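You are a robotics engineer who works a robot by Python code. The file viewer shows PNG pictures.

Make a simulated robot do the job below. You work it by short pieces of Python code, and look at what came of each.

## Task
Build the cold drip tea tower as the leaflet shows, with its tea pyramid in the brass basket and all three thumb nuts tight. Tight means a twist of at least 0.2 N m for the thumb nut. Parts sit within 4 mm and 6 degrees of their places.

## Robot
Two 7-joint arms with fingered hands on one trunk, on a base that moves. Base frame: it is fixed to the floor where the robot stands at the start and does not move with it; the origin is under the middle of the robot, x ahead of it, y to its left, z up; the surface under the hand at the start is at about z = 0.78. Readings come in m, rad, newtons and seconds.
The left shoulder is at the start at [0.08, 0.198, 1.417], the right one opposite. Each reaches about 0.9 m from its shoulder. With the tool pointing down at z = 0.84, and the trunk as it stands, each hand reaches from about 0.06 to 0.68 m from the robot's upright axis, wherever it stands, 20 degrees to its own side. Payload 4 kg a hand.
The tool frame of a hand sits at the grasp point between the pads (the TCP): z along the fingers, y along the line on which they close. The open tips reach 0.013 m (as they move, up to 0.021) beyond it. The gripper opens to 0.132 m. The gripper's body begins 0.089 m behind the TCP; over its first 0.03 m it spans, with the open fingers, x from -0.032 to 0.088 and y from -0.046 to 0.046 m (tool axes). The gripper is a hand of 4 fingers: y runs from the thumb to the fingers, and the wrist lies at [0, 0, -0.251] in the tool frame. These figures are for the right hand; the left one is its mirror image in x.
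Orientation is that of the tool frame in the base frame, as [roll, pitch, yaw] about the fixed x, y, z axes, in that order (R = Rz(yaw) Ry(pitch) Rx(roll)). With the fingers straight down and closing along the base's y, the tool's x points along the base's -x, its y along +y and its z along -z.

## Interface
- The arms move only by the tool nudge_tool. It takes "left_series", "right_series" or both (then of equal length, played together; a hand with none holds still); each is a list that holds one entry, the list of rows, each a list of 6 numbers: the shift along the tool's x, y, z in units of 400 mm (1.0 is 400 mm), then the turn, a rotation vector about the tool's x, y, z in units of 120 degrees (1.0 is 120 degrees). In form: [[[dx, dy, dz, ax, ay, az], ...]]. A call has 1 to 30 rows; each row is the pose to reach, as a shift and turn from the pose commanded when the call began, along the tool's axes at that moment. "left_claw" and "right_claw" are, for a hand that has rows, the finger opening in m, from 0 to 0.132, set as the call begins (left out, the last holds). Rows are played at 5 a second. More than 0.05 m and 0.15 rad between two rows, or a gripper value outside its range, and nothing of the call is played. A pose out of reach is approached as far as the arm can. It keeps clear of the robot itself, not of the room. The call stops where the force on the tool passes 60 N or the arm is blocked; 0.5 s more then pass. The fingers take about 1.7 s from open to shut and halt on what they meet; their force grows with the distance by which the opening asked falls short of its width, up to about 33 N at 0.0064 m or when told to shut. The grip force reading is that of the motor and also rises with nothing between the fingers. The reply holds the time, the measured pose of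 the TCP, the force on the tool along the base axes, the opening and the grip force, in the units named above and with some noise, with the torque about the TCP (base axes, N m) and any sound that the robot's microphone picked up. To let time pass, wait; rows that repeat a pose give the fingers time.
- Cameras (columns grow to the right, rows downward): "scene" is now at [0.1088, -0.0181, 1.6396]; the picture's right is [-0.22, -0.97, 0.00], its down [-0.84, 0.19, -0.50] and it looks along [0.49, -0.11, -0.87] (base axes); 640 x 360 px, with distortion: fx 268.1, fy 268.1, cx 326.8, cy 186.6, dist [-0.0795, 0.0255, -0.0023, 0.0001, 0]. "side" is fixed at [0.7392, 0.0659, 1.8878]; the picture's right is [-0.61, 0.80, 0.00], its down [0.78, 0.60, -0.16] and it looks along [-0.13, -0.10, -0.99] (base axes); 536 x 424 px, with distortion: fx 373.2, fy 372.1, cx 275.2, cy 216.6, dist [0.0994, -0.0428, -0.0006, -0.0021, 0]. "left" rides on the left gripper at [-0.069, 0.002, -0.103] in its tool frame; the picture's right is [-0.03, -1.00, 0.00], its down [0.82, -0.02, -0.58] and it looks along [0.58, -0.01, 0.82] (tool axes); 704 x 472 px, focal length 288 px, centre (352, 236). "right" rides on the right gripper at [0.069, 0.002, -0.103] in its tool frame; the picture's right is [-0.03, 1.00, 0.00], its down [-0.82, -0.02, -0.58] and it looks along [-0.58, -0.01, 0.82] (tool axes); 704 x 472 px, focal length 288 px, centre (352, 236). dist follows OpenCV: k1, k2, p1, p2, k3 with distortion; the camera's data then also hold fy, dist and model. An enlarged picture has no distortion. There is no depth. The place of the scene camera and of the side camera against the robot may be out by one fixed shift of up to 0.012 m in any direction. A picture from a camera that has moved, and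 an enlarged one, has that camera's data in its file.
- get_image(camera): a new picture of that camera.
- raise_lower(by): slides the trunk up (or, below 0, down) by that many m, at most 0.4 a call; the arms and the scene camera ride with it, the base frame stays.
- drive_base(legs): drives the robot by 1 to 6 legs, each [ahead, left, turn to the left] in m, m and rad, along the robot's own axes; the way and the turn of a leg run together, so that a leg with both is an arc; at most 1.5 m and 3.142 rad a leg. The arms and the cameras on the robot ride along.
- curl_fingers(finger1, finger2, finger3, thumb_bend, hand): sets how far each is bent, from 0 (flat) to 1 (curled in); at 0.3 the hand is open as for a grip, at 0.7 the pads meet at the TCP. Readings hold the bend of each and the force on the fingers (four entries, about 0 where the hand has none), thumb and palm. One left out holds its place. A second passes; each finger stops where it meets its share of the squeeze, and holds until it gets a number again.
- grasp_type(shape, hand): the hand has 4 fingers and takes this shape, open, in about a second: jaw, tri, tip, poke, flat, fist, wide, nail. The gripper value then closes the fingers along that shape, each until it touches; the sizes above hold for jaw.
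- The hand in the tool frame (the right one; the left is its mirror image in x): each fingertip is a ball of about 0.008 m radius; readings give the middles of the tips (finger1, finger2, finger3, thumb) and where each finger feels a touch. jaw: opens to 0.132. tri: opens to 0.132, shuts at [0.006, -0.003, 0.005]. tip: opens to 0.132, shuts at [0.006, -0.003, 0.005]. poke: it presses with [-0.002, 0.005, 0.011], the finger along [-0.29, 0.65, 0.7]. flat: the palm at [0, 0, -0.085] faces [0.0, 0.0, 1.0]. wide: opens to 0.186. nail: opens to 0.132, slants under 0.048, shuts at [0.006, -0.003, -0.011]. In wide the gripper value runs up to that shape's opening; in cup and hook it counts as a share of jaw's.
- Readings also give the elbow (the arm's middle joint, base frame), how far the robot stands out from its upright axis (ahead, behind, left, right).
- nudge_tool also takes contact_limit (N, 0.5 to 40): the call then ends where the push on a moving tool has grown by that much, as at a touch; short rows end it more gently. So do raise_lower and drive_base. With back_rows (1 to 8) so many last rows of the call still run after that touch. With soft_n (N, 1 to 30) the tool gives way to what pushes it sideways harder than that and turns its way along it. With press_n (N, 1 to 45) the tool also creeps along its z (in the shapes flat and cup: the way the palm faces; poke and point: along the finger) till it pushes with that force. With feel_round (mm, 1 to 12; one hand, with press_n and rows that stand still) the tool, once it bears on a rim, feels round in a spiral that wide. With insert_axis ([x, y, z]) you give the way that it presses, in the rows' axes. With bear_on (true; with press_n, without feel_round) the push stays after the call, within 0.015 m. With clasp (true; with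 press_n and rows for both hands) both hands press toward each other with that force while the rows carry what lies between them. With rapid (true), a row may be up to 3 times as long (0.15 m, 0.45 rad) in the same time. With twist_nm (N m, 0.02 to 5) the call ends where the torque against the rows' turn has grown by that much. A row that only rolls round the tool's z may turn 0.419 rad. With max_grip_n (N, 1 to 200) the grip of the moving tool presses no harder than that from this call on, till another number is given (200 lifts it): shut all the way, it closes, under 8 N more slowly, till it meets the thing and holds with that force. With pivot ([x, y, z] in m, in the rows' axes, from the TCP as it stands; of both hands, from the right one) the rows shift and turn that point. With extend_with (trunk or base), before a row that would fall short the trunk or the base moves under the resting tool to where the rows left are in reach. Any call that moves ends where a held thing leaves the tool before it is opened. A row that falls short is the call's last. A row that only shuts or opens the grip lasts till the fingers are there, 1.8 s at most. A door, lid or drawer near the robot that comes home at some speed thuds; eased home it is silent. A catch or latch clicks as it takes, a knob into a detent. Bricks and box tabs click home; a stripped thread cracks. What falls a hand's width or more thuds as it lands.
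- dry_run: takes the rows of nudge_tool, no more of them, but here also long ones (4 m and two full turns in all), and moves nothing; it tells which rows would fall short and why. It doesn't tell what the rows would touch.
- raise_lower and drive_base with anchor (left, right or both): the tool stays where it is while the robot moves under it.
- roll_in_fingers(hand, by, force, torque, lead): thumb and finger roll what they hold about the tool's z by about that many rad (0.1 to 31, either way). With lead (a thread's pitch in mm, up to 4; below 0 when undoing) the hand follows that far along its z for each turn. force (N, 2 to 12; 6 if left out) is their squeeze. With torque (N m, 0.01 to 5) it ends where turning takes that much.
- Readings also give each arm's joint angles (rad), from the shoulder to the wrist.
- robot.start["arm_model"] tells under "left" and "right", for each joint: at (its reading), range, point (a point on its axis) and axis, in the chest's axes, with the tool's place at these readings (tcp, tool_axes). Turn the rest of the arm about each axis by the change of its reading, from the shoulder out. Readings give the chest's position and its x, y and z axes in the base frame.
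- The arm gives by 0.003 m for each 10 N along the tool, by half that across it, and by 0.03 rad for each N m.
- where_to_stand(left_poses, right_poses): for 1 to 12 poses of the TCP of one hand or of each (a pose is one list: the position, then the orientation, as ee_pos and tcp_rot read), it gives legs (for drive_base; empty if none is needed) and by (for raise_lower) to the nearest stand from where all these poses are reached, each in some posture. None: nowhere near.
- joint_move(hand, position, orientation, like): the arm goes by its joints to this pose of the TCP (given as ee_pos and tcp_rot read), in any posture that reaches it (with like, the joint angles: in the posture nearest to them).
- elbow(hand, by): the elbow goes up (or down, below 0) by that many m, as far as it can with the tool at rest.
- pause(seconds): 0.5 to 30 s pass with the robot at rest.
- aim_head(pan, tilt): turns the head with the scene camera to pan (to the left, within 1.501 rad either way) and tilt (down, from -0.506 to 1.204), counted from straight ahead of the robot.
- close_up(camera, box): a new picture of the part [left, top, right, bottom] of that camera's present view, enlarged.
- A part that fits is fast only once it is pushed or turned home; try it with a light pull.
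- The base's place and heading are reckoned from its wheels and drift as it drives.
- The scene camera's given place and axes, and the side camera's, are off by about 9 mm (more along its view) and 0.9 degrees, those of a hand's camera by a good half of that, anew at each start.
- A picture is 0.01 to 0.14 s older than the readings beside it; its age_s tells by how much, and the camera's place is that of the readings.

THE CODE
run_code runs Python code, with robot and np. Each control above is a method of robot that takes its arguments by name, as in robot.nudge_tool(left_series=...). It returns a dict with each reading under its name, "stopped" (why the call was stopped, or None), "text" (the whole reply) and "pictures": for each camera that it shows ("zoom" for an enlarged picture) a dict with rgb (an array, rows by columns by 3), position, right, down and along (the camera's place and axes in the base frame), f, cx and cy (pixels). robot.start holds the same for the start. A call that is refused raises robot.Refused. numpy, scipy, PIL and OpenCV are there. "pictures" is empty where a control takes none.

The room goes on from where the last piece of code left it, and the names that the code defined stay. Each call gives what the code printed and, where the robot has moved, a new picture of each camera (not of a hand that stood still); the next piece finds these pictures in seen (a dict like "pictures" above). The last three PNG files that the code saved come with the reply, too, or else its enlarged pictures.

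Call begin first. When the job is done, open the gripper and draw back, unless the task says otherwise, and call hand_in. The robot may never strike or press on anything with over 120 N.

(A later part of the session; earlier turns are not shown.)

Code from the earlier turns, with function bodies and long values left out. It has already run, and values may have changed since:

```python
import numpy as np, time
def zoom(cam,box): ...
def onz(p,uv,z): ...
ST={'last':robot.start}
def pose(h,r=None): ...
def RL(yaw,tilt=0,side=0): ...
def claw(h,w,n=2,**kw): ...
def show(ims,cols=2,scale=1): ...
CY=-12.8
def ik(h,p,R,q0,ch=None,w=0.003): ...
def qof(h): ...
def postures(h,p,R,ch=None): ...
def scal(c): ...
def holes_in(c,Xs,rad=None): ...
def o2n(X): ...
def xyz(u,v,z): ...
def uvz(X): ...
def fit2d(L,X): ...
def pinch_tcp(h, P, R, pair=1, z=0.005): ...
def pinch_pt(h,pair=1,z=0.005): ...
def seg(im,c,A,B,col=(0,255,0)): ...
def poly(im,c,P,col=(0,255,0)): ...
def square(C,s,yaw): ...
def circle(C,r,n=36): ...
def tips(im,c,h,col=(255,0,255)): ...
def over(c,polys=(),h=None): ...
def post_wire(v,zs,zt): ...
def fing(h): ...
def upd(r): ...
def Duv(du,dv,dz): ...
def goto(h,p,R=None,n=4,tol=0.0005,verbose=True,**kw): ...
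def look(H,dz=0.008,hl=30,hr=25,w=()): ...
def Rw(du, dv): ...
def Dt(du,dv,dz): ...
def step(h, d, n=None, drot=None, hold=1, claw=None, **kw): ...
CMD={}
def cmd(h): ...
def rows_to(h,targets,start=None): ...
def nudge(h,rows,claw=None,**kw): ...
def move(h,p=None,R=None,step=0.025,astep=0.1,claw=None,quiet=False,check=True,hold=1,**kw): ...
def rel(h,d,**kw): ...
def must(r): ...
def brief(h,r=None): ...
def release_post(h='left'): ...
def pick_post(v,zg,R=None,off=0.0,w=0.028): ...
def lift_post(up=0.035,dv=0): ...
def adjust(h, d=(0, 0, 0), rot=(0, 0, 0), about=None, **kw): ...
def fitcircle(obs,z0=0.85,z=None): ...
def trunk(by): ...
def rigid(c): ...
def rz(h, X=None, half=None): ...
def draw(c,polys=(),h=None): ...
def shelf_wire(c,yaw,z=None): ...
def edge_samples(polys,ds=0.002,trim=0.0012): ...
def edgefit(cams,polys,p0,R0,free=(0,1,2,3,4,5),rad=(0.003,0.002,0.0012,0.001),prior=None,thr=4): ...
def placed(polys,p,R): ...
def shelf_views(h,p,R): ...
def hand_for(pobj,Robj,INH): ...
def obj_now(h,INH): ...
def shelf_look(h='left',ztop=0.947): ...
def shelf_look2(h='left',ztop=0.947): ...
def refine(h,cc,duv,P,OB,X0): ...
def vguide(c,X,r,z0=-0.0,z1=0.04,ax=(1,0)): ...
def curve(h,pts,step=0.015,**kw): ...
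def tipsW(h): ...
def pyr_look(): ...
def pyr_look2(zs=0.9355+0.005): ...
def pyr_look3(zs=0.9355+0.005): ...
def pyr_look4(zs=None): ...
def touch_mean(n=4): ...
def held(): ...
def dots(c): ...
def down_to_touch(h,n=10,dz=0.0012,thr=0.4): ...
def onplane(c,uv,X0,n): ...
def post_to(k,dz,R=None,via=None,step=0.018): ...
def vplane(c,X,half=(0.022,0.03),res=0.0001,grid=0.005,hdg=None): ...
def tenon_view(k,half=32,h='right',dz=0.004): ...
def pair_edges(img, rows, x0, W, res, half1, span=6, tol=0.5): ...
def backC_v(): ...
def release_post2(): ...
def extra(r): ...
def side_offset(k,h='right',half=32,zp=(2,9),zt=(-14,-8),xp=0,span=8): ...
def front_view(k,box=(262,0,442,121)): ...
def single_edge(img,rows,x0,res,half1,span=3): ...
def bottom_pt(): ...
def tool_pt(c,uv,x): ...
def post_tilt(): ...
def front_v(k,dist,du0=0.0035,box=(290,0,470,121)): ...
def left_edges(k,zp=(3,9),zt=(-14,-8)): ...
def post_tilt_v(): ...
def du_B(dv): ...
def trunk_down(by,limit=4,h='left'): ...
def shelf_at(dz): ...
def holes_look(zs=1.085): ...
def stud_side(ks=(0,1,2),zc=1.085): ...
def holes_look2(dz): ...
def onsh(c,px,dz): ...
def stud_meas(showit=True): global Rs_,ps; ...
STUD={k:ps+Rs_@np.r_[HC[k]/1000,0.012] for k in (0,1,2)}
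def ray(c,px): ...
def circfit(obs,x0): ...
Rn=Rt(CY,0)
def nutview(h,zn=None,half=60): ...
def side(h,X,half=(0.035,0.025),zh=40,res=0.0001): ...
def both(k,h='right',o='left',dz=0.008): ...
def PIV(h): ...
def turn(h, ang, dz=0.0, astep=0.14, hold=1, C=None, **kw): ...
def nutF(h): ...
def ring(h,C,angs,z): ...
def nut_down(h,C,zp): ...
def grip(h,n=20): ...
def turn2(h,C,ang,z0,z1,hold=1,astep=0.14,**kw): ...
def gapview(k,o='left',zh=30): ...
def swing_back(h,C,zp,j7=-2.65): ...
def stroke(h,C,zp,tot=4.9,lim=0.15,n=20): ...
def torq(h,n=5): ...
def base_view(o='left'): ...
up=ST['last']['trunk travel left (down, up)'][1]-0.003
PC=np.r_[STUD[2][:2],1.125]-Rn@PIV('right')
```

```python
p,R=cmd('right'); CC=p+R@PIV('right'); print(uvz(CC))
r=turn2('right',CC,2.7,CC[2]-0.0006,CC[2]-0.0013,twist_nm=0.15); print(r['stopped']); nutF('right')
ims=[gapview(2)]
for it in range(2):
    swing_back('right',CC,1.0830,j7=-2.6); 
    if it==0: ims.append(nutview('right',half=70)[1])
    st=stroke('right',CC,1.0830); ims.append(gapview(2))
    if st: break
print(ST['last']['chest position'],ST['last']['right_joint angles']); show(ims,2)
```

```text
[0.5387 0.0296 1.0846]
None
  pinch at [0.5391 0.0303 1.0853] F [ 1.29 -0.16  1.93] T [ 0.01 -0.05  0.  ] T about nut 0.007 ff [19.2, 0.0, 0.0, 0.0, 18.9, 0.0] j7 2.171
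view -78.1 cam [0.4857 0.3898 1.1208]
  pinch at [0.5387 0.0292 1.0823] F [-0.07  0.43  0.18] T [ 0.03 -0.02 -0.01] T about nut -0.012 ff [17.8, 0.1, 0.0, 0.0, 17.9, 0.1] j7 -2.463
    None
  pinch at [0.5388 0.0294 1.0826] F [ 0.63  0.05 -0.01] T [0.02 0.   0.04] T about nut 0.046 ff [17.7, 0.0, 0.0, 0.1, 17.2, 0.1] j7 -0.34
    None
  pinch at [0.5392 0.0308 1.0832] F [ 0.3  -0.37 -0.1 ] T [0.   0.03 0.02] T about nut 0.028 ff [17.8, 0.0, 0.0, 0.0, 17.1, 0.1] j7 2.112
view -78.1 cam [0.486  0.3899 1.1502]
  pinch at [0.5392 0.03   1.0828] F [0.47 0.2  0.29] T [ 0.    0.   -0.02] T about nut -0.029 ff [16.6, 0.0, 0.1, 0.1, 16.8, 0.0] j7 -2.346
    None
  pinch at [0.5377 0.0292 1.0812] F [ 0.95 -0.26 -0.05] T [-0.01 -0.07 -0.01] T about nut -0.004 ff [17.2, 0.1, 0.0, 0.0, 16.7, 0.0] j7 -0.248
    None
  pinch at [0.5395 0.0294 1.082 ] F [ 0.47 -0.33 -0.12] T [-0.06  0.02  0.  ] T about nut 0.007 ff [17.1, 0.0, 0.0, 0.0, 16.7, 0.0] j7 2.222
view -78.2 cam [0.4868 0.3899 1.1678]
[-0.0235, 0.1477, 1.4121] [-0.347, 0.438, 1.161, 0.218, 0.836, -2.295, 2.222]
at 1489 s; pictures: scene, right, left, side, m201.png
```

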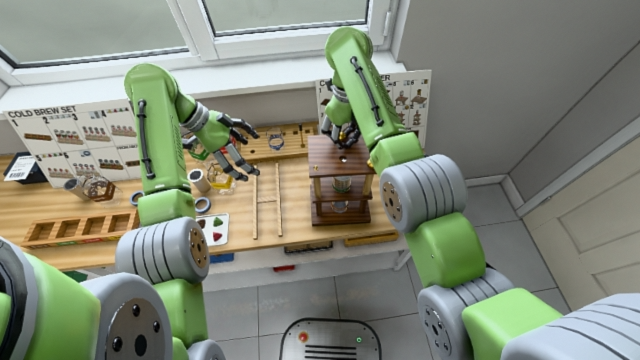

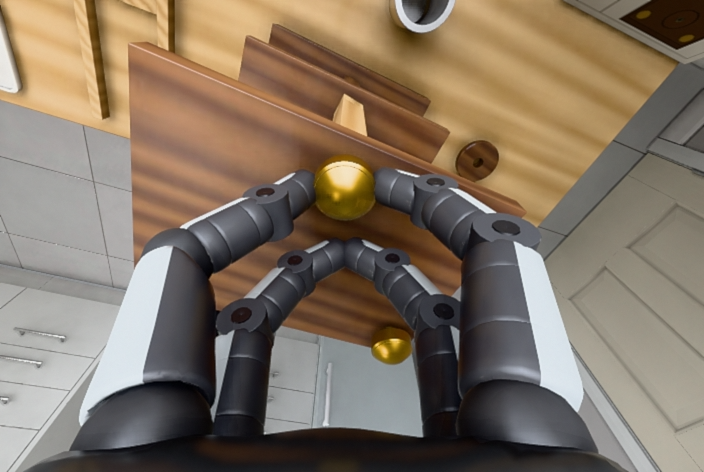

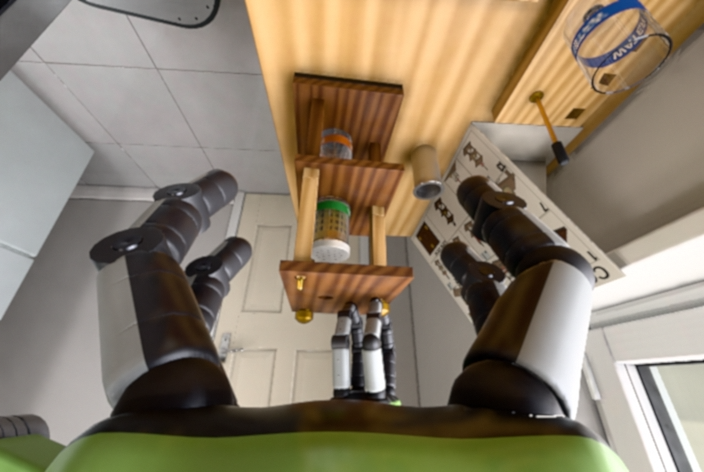

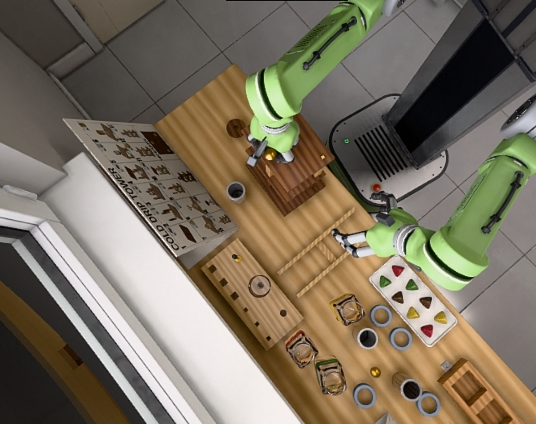

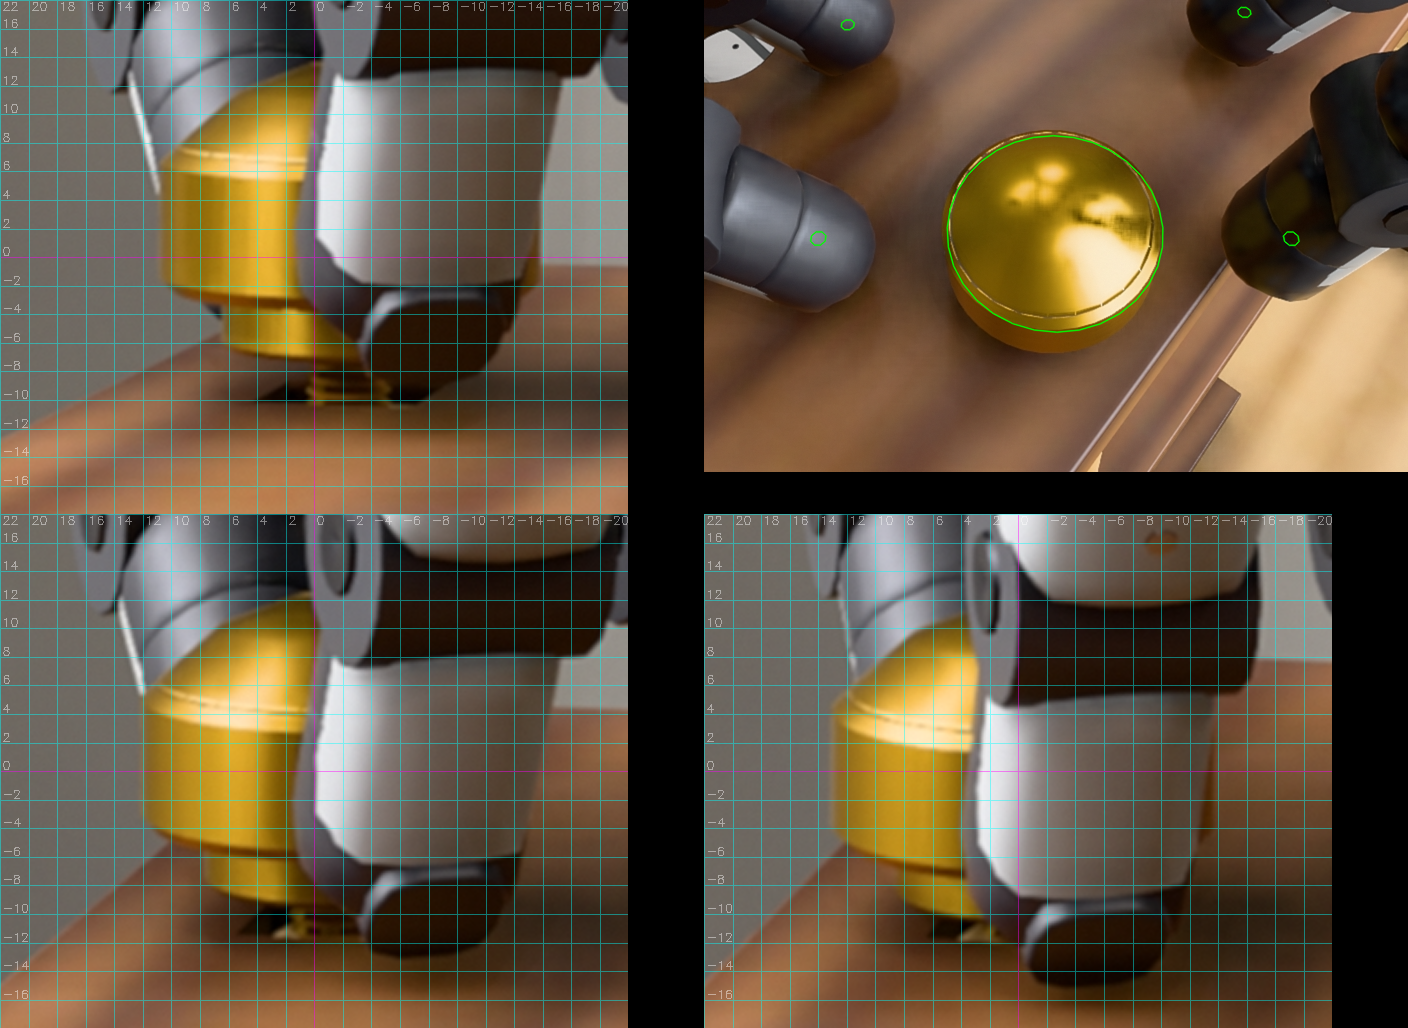

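```python
ims=[]
for it in range(2):
    swing_back('right',CC,1.0822,j7=-2.6)
    if it==0: move('left',xyz(0.49,0.27,1.035),RL(CY-88,28))
    st=stroke('right',CC,1.0822,lim=0.12); ims.append(gapview(2))
    if st: break
print(ST['last']['chest position'],ST['last']['right_joint angles']); show(ims,2)
```

```text
l uvz [0.4895 0.2695 1.0376] rpy [ 179.9  -28.2 -100.7] F [0.0, 0.3, -0.1] T [0.02, -0.03, -0.02] w 0.0981 g 0.2 
  pinch at [0.5393 0.0299 1.0814] F [-0.23  0.12  0.26] T [-0.04  0.   -0.03] T about nut -0.027 ff [17.9, 0.0, 0.1, 0.1, 17.6, 0.0] j7 -2.368
    None
  pinch at [0.5387 0.0315 1.084 ] F [-0.44 -0.04 -0.04] T [ 0.   -0.01  0.03] T about nut 0.025 ff [17.5, 0.0, 0.0, 0.1, 17.6, 0.1] j7 -0.234
    None
  pinch at [0.5412 0.031  1.0808] F [-0.02 -0.62  0.2 ] T [-0.02 -0.01 -0.01] T about nut 0.001 ff [18.6, 0.0, 0.0, 0.0, 17.9, 0.0] j7 2.187
view -78.2 cam [0.4869 0.3886 1.1013]
  pinch at [0.5384 0.0304 1.0827] F [-0.21 -0.06  0.27] T [ 0.02 -0.01 -0.02] T about nut -0.016 ff [9.3, 0.0, 0.1, 0.0, 9.1, 0.1] j7 -2.396
    None
  pinch at [0.5396 0.0303 1.0817] F [1.31 0.38 1.57] T [0.02 0.03 0.01] T about nut 0.029 ff [8.5, 0.1, 0.1, 0.1, 7.6, 0.1] j7 -0.276
    None
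  pinch at [0.5378 0.0292 1.0823] F [ 0.32 -0.77 -0.5 ] T [-0.01  0.01 -0.02] T about nut -0.005 ff [7.1, 0.1, 0.0, 0.1, 6.7, 0.1] j7 2.169
view -78.5 cam [0.4885 0.3884 1.1186]
[-0.0232, 0.1494, 1.4121] [-0.342, 0.424, 1.199, 0.183, 0.822, -2.264, 2.169]
at 1540 s; pictures: scene, left, side, m202.png
```

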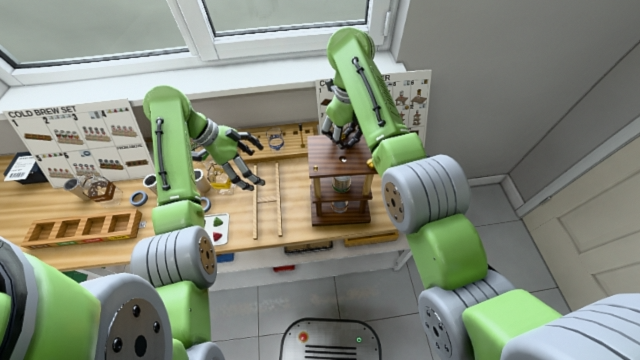

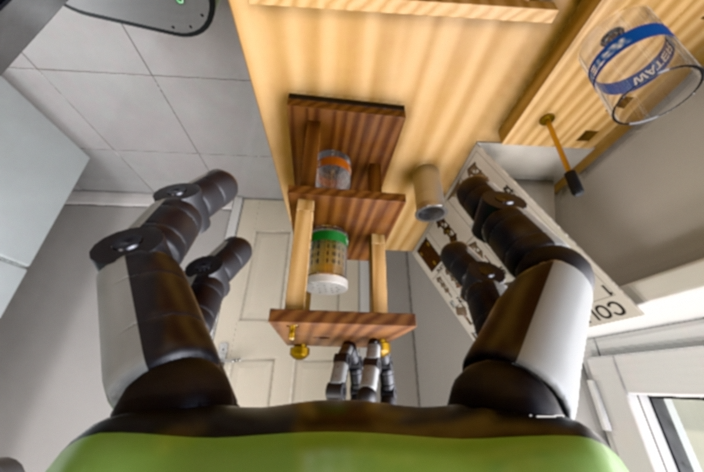

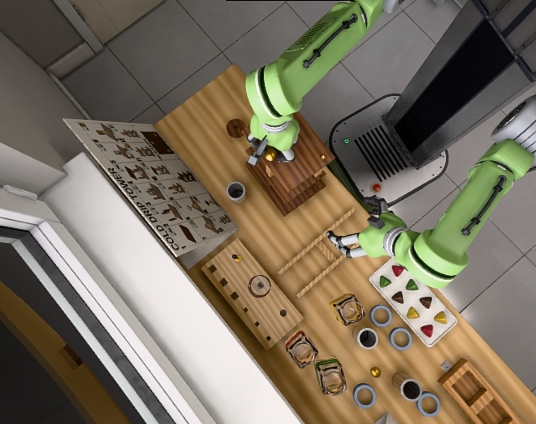

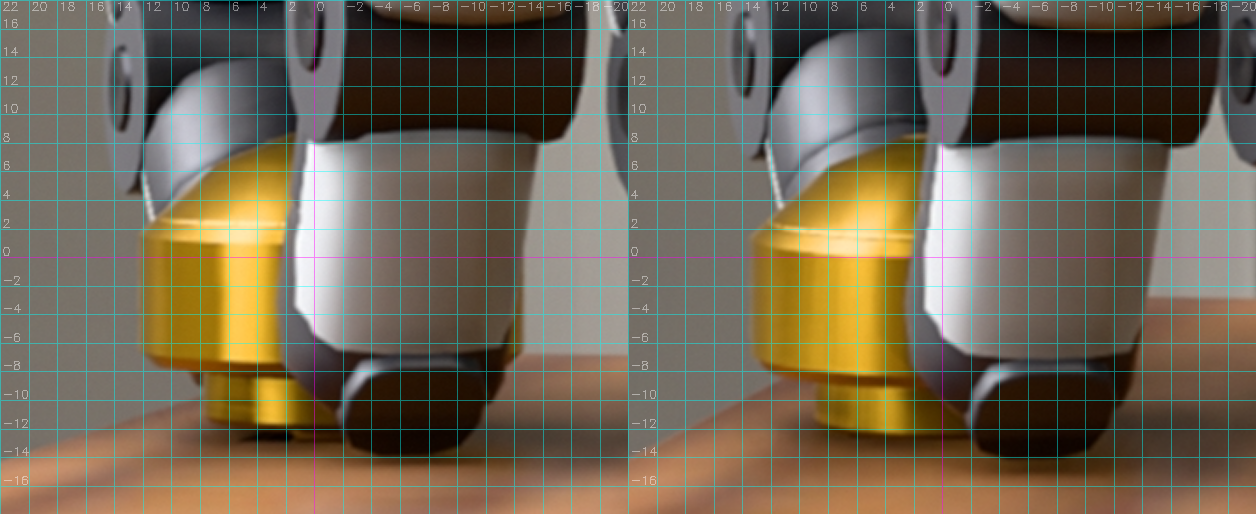

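```python
fing('right')
swing_back('right',CC,1.0810,j7=-2.6)
ims=[nutview('right',half=70)[1]]
grip('right',200); fing('right'); t0=torq('right')
for i in range(2):
    r=turn2('right',CC,2.1,1.081,1.0807,astep=0.08,twist_nm=0.12); print(r['stopped']); torq('right'); fing('right')
    if r['stopped']: break
ims+=[nutview('right',half=70)[1],gapview(2)]; show(ims,2)
```

```text
w 0.0146 g 9.1 ff [7.1, 0.1, 0.0, 0.1, 6.7, 0.1] tips [[0.0183, 0.0175, 0.0051], [-0.0181, 0.0073, 0.0052], [-0.0178, -0.003, 0.0057], [0.0187, -0.0194, 0.0046]] [('right_touch', [[0.0189, 0.0118, 0.005], None, None, [0.0182, -0.0141, 0.005]])]
  pinch at [0.5397 0.0276 1.0833] F [ 0.11 -2.19  3.51] T [ 0.05  0.08 -0.01] T about nut -0.001 ff [3.7, 0.0, 0.1, 0.0, 0.0, 0.0] j7 -2.34
   w 0.0049 g 28.2 ff [3.7, 0.0, 0.1, 0.0, 0.0, 0.0] tips [[0.0175, 0.0042, 0.0044], [-0.0178, 0.0053, 0.0054], [-0.0182, -0.0035, 0.0045], [0.0186, -0.0155, 0.0045]] [('right_touch', [[0.0124, 0.0036, 0.0037], None, None, None])]
  twist about nut -0.040 F [ 0.59 -2.49  2.92] T [ 0.016 -0.008 -0.042] ff [0.0, 0.0, 0.0, 0.1, 0.0, 0.0] j7 -2.347 pinch [0.5404 0.0283 1.0832]
None
  twist about nut 0.073 F [-0.58  0.65  2.09] T [-0.016  0.144  0.064] ff [0.0, 0.0, 0.0, 0.0, 0.1, 0.0] j7 -0.543 pinch [0.5396 0.0303 1.0817]
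   w 0.0 g 33.5 ff [0.0, 0.0, 0.0, 0.0, 0.1, 0.0] tips [[0.0178, -0.0012, 0.0012], [-0.0181, 0.0034, 0.0036], [-0.018, -0.0025, 0.0042], [0.0192, -0.0066, 0.0041]] []
stopped in row 21 (right hand): the held thing left the tool; the commanded pose is now the measured one
  twist about nut -0.009 F [0.56 1.08 1.08] T [ 0.026 -0.002 -0.016] ff [0.0, 0.0, 0.0, 0.1, 0.0, 0.0] j7 0.862 pinch [0.538  0.0315 1.0838]
   w 0.0 g 32.8 ff [0.0, 0.0, 0.0, 0.1, 0.0, 0.0] tips [[0.0178, -0.0029, 0.0013], [-0.0181, 0.0034, 0.0036], [-0.018, -0.0025, 0.0042], [0.0192, -0.0066, 0.0041]] []
view -78.4 cam [0.4883 0.3874 1.1354]
at 1574 s; pictures: scene, right, left, side, m203.png
```

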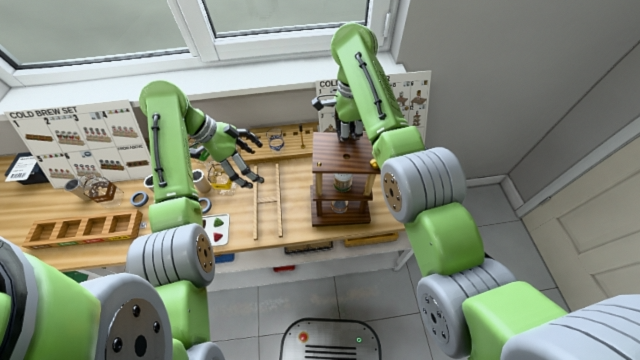

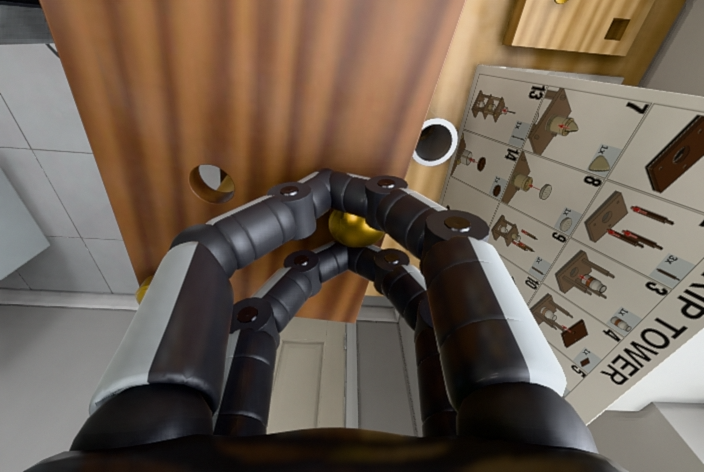

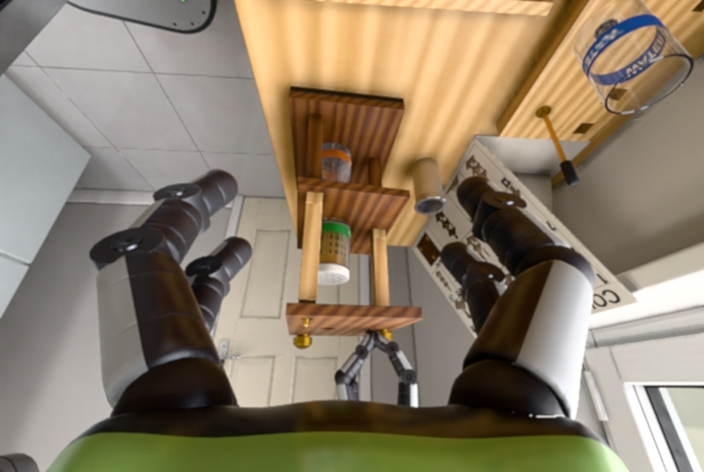

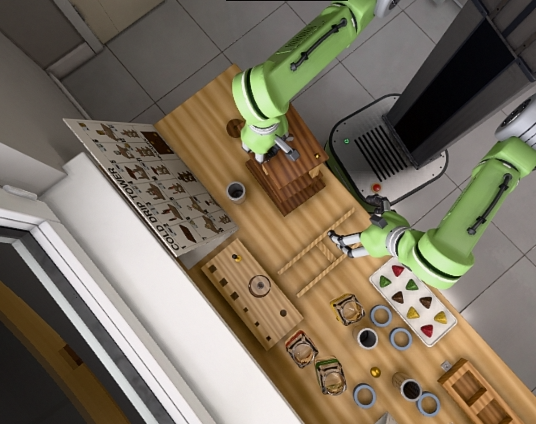

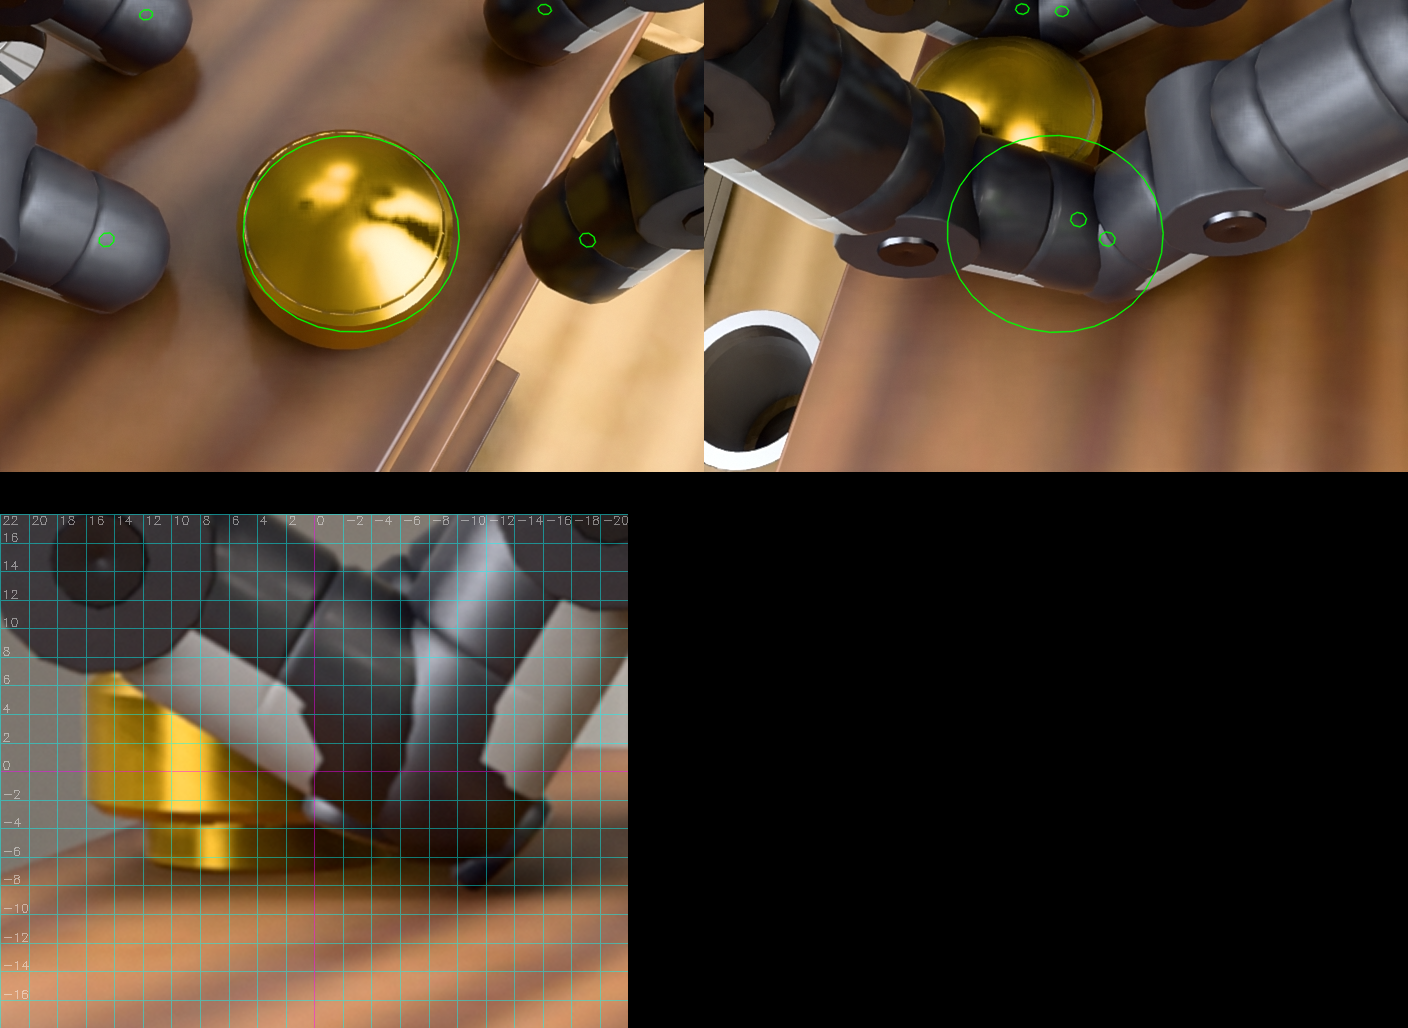

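```python
a=rz('left',xyz(0.47,0.03,0.93),130)['rgb']; b=base_view(); s=zoom('side',[225,85,345,225])['rgb']; sc=zoom('scene',[280,110,410,240])['rgb']
show([a,b,s,sc],2); torq('right')
```

```text
twist about nut 0.007 F [0.46 1.04 0.83] T [0.04  0.006 0.002] ff [0.0, 0.1, 0.0, 0.0, 0.0, 0.0] j7 0.862 pinch [0.538  0.0315 1.0838]
at 1577 s; pictures: scene, side, m204.png
```

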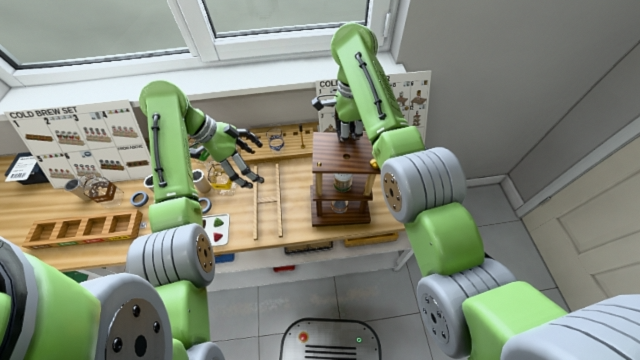

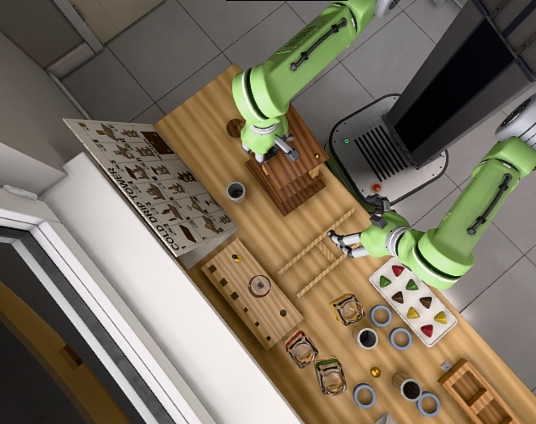

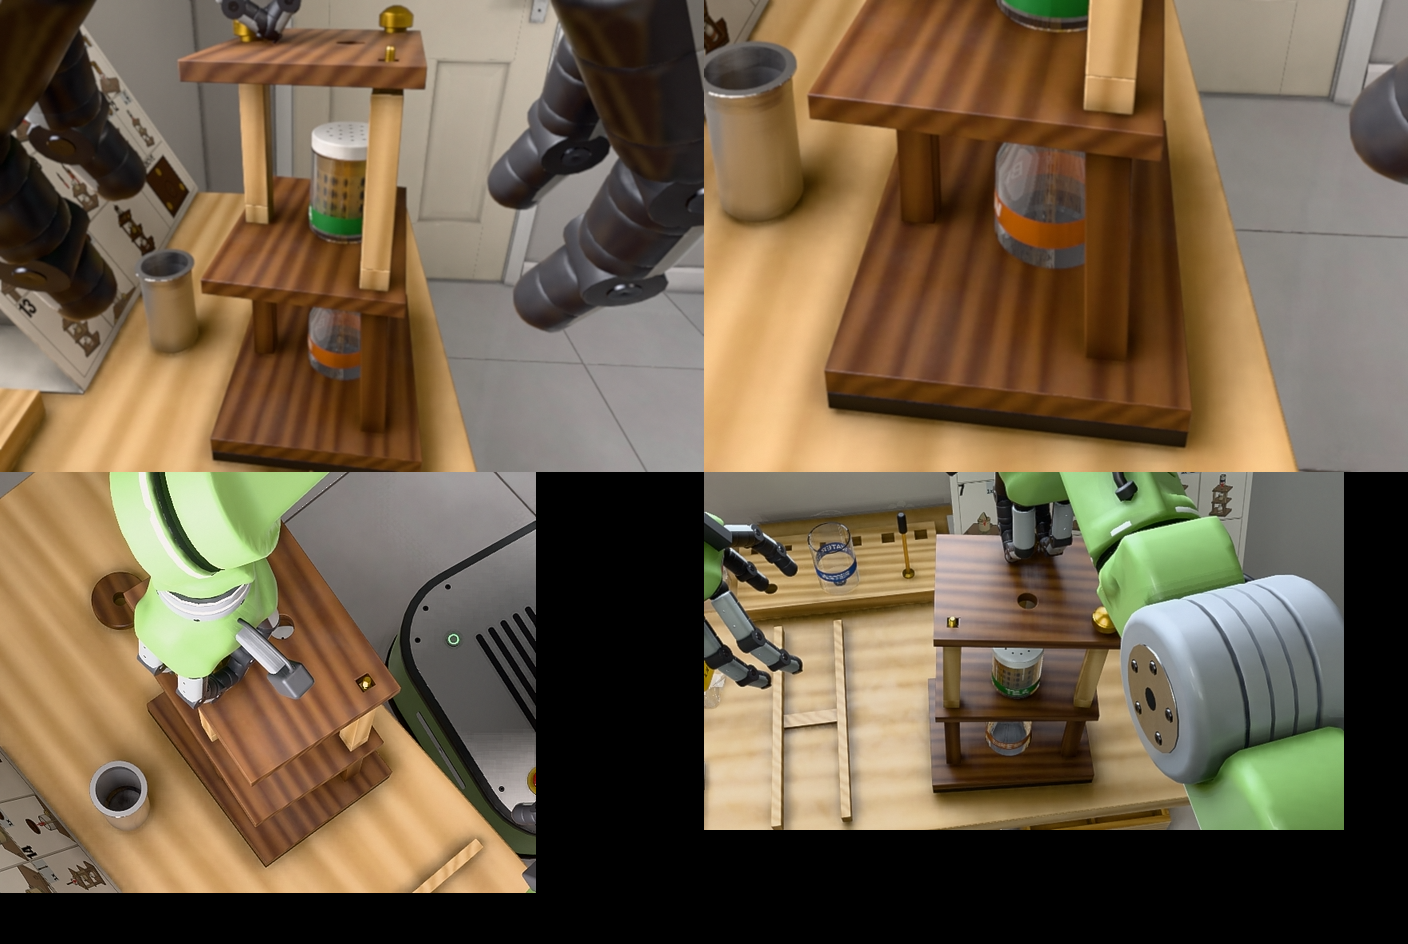

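```python
c,im=nutview('right',half=70)
Nn=onz(c,(304,118),1.088); print('nut at',uvz(Nn),'home',uvz(CC),'tcp',uvz(cmd('right')[0]))
d=CC-Nn; d[2]=0
p,R=cmd('right')
r=move('right',p+d,R,step=0.0015,check=False,hold=3); torq('right',2)
a=rz('left',xyz(0.47,0.03,0.93),130)['rgb']; show([draw(c,[circle(Nn,0.0136,32)]),a,nutview('right',half=70)[1],gapview(2)],2)
```

```text
nut at [0.5442 0.0167 1.088 ] home [0.5387 0.0296 1.0846] tcp [0.5389 0.0131 1.0885]
r uvz [0.533  0.0253 1.0875] rpy [180.   -0.3  83.3] F [0.5, 1.6, -0.5] T [-0.01, 0.0, 0.01] w 0.0 g 32.6 
  twist about nut -0.010 F [-0.28  0.16 -0.03] T [ 0.02   0.    -0.005] ff [0.1, 0.0, 0.1, 0.1, 0.0, 0.1] j7 0.909 pinch [0.5319 0.0435 1.0826]
view -78.4 cam [0.4883 0.3874 1.1354]
at 1581 s; pictures: scene, right, side, m205.png
```

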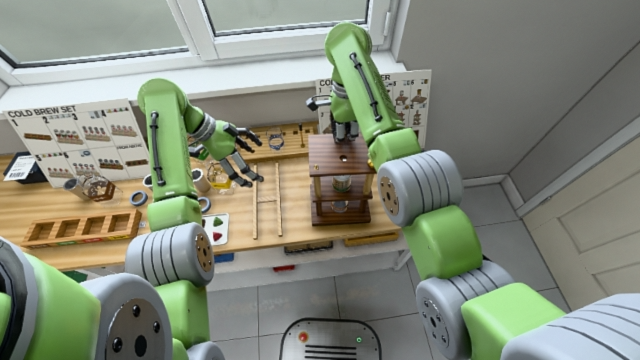

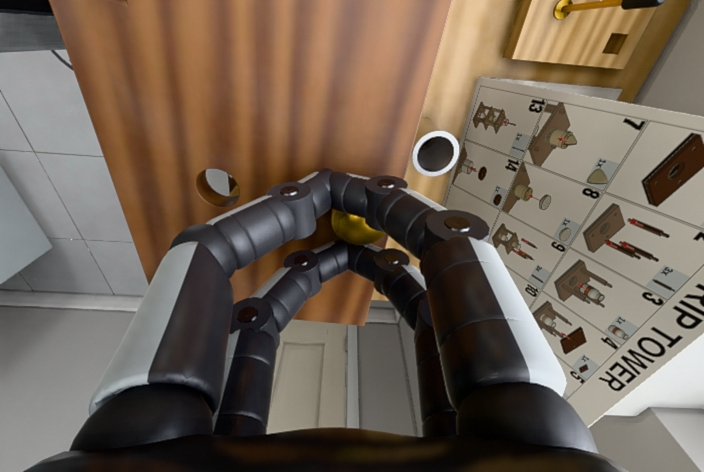

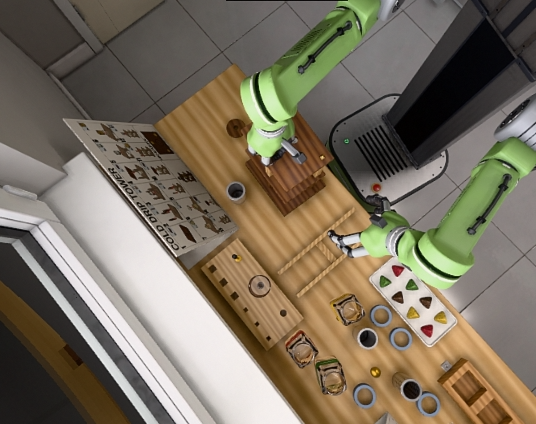

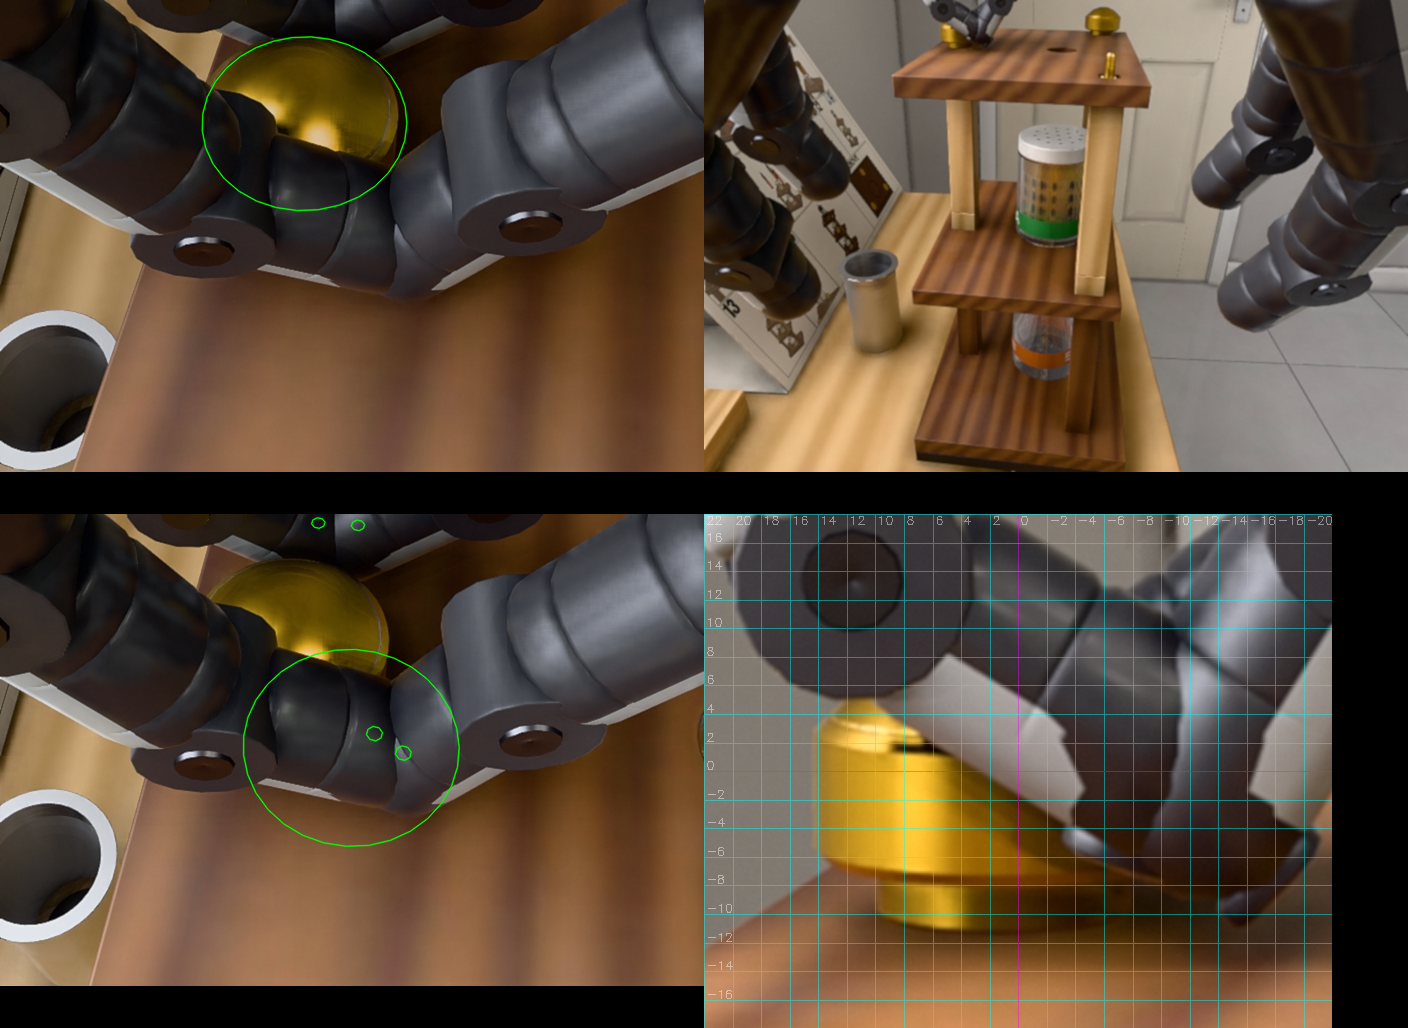

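```python
claw('right',0.05,5,max_grip_n=20); brief('right'); fing('right')
rel('right',[0,0,0.035],step=0.008,check=False)
ims=[rz('left',xyz(0.47,0.03,1.05),50)['rgb'],rz('left',xyz(0.47,0.03,0.93),50)['rgb'],base_view(),zoom('side',[225,85,345,225])['rgb']]
show(ims,2)
```

```text
r uvz [0.5319 0.0246 1.092 ] rpy [-179.6   -0.1   83.4] F [-6.3, 0.7, 10.0] T [-0.03, 0.48, 0.07] w 0.0495 g 0.2 
   w 0.0495 g 0.2 ff [12.6, 9.6, 9.7, 0.0, 1.5, 0.0] tips [[0.0184, 0.0328, 0.0053], [-0.0185, 0.0317, 0.0051], [-0.0172, -0.0312, 0.0046], [0.0179, -0.0322, 0.0049]] [('right_touch', [[0.0137, 0.0407, 0.0071], [-0.0127, 0.0371, 0.0055], [-0.0159, -0.03, 0.0135], [0.0236, -0.0366, 0.0129]])]
r uvz [0.5337 0.0266 1.122 ] rpy [179.9  -0.2  83.3] F [0.0, 0.7, -0.8] T [0.03, 0.04, 0.01] w 0.0488 g 0.0
at 1585 s; pictures: scene, right, side, m206.png
```

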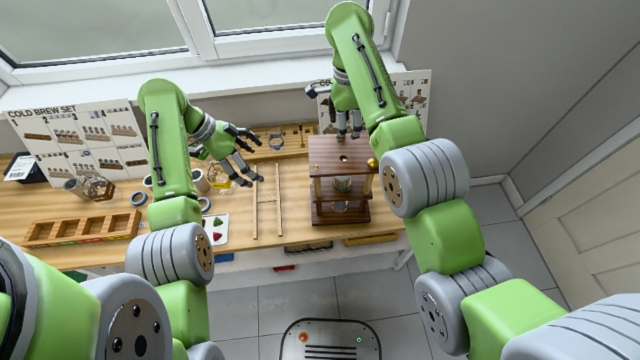

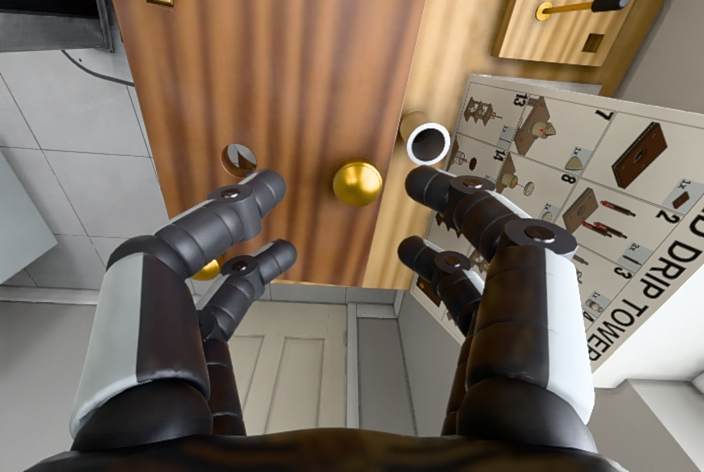

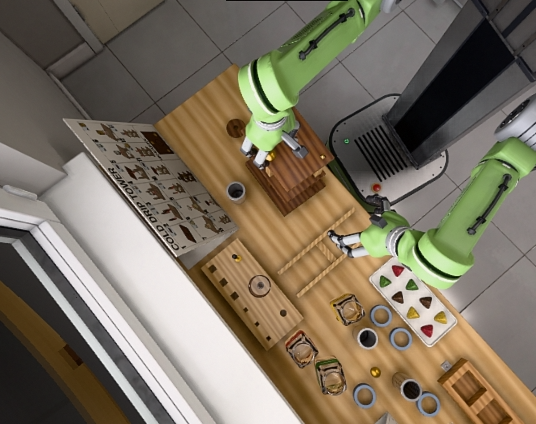

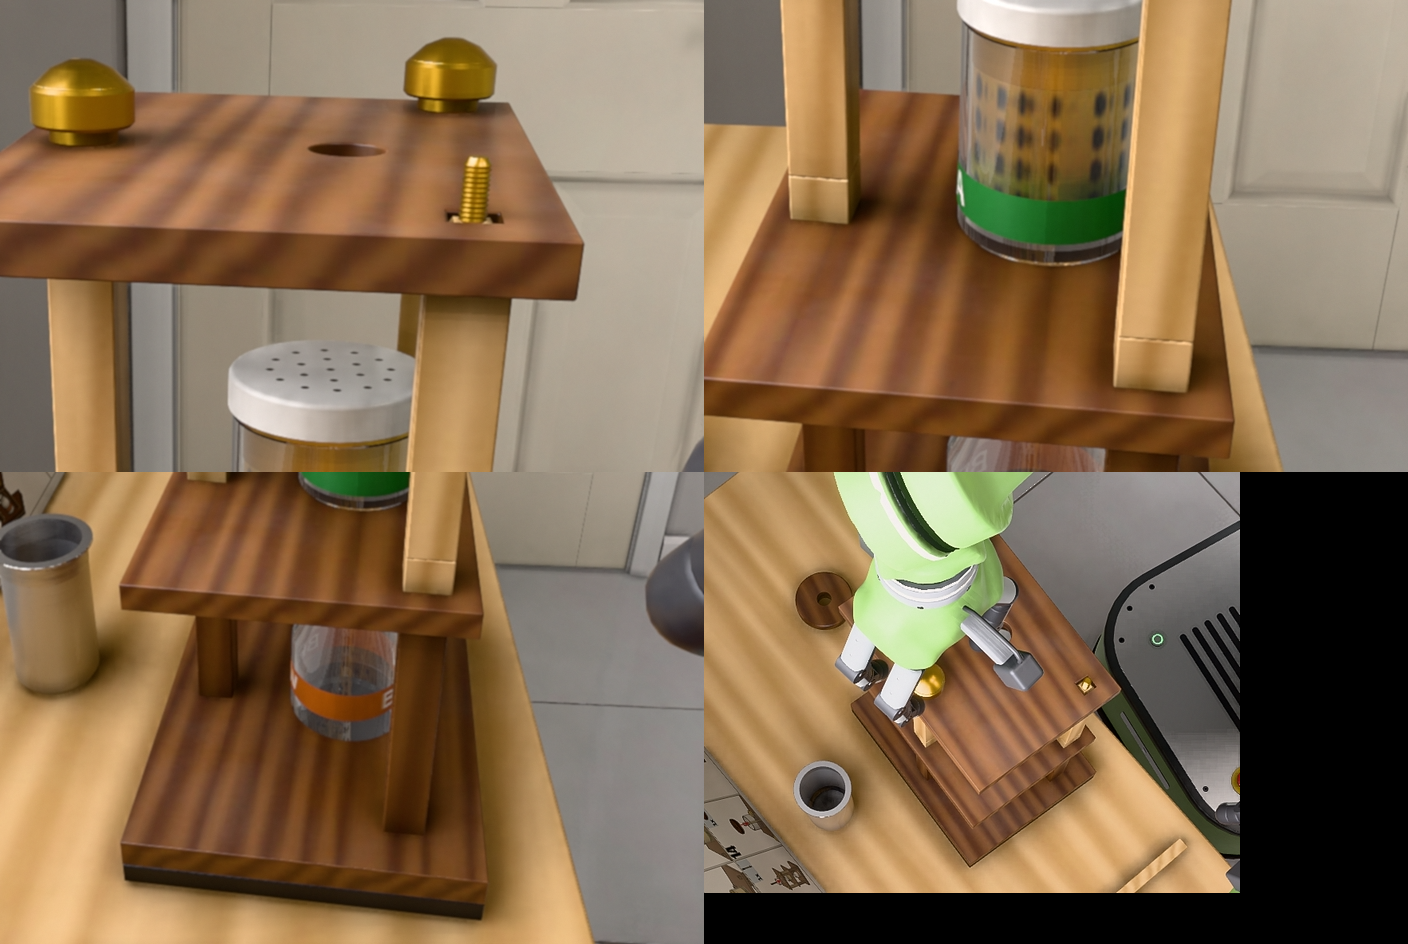

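```python
claw('right',0.040,2)
p,R=np.r_[CC[:2],1.105]-Rn@PIV('right'),Rn
move('right',p,R,step=0.01,astep=0.12,check=False,quiet=True)
move('right',np.r_[CC[:2],1.088]-Rn@PIV('right'),Rn,step=0.005,check=False,hold=2)
c,im=nutview('right',1.0845,half=70); show([im,gapview(2)],2); fing('right')
```

```text
r uvz [0.5566 0.0284 1.0925] rpy [179.8   0.1 167.4] F [0.2, 0.9, 0.2] T [0.01, 0.03, -0.03] w 0.0395 g 0.0 
view -78.4 cam [0.4883 0.3874 1.1354]
   w 0.0395 g 0.0 ff [0.0, 0.0, 0.0, 0.1, 0.0, 0.0] tips [[0.0184, 0.0281, 0.0054], [-0.0176, 0.028, 0.0055], [-0.0181, -0.0286, 0.0047], [0.018, -0.0275, 0.0055]] []
at 1590 s; pictures: scene, right, side, m207.png
```

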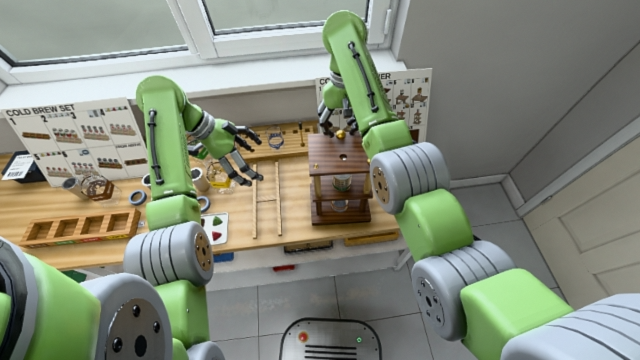

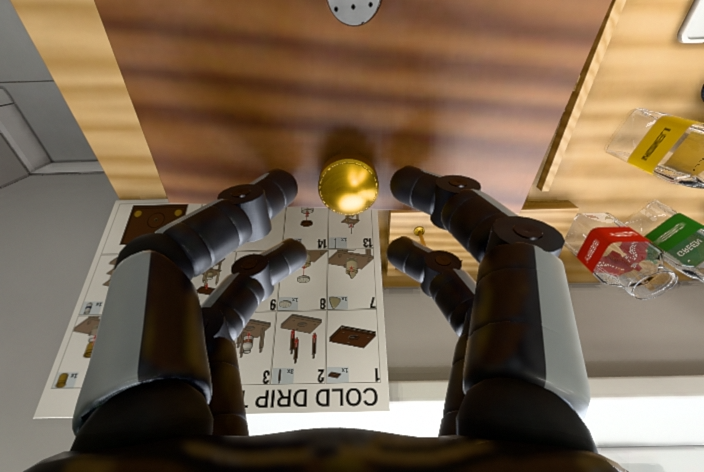

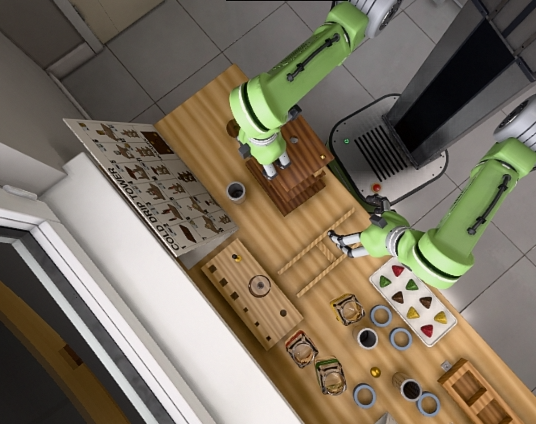

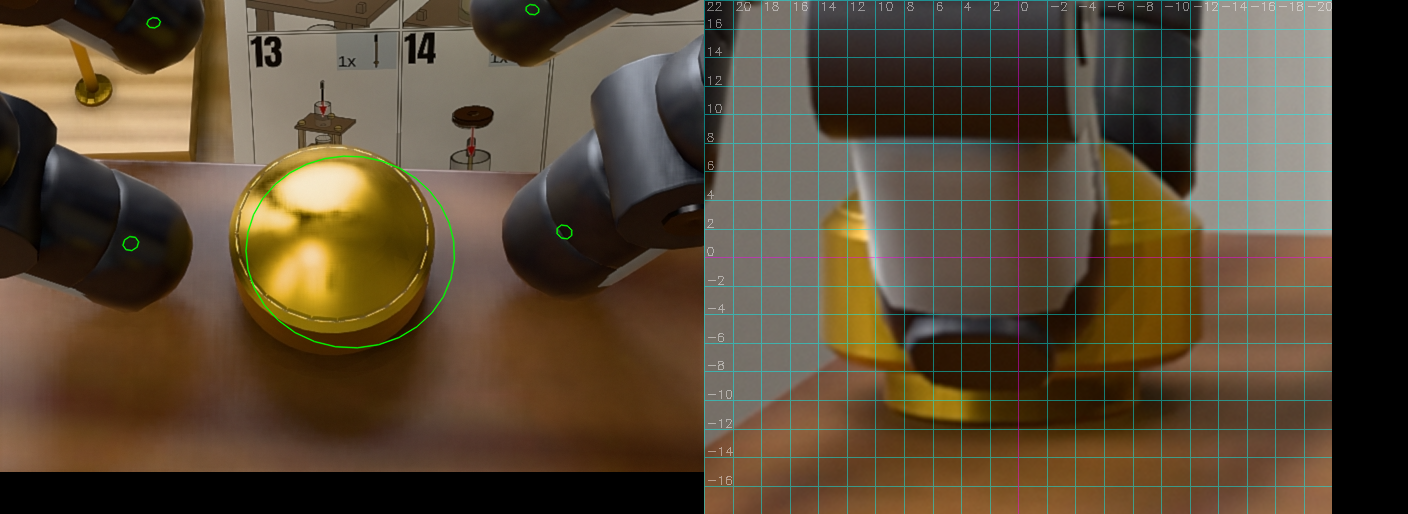

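```python
adjust('right',(0.5,1.3,0),quiet=True)
down_to_touch('right',n=9,dz=0.001)
zt=pose('right')[0][2]
r=upd(robot.raise_lower(by=0.0015)); CMD.clear(); brief('right'); fing('right')
c,im=nutview('right',half=70); ims=[im,gapview(2)]
show(ims,2)
```

```text
touch at [0.5583 0.0289 1.0865] cmd [0.5574 0.0299 1.0859] [2.0, 0.0, 0.0, 0.1, 1.1, 0.0] [[0.0189, 0.0276, 0.0143], None, None, [0.0193, -0.0305, 0.0133]]
r uvz [0.5588 0.0285 1.087 ] rpy [179.8  -0.1 167.4] F [0.5, -0.6, 0.7] T [0.02, -0.01, -0.04] w 0.0399 g 0.1 
   w 0.0399 g 0.1 ff [0.8, 0.0, 0.1, 0.0, 0.0, 0.0] tips [[0.0176, 0.0276, 0.0053], [-0.0176, 0.028, 0.0055], [-0.0181, -0.0286, 0.0047], [0.0191, -0.0276, 0.0049]] [('right_touch', [[0.0192, 0.0283, 0.0147], None, None, None])]
view -78.5 cam [0.4889 0.3875 1.1356]
at 1596 s; pictures: scene, right, side, m208.png
```

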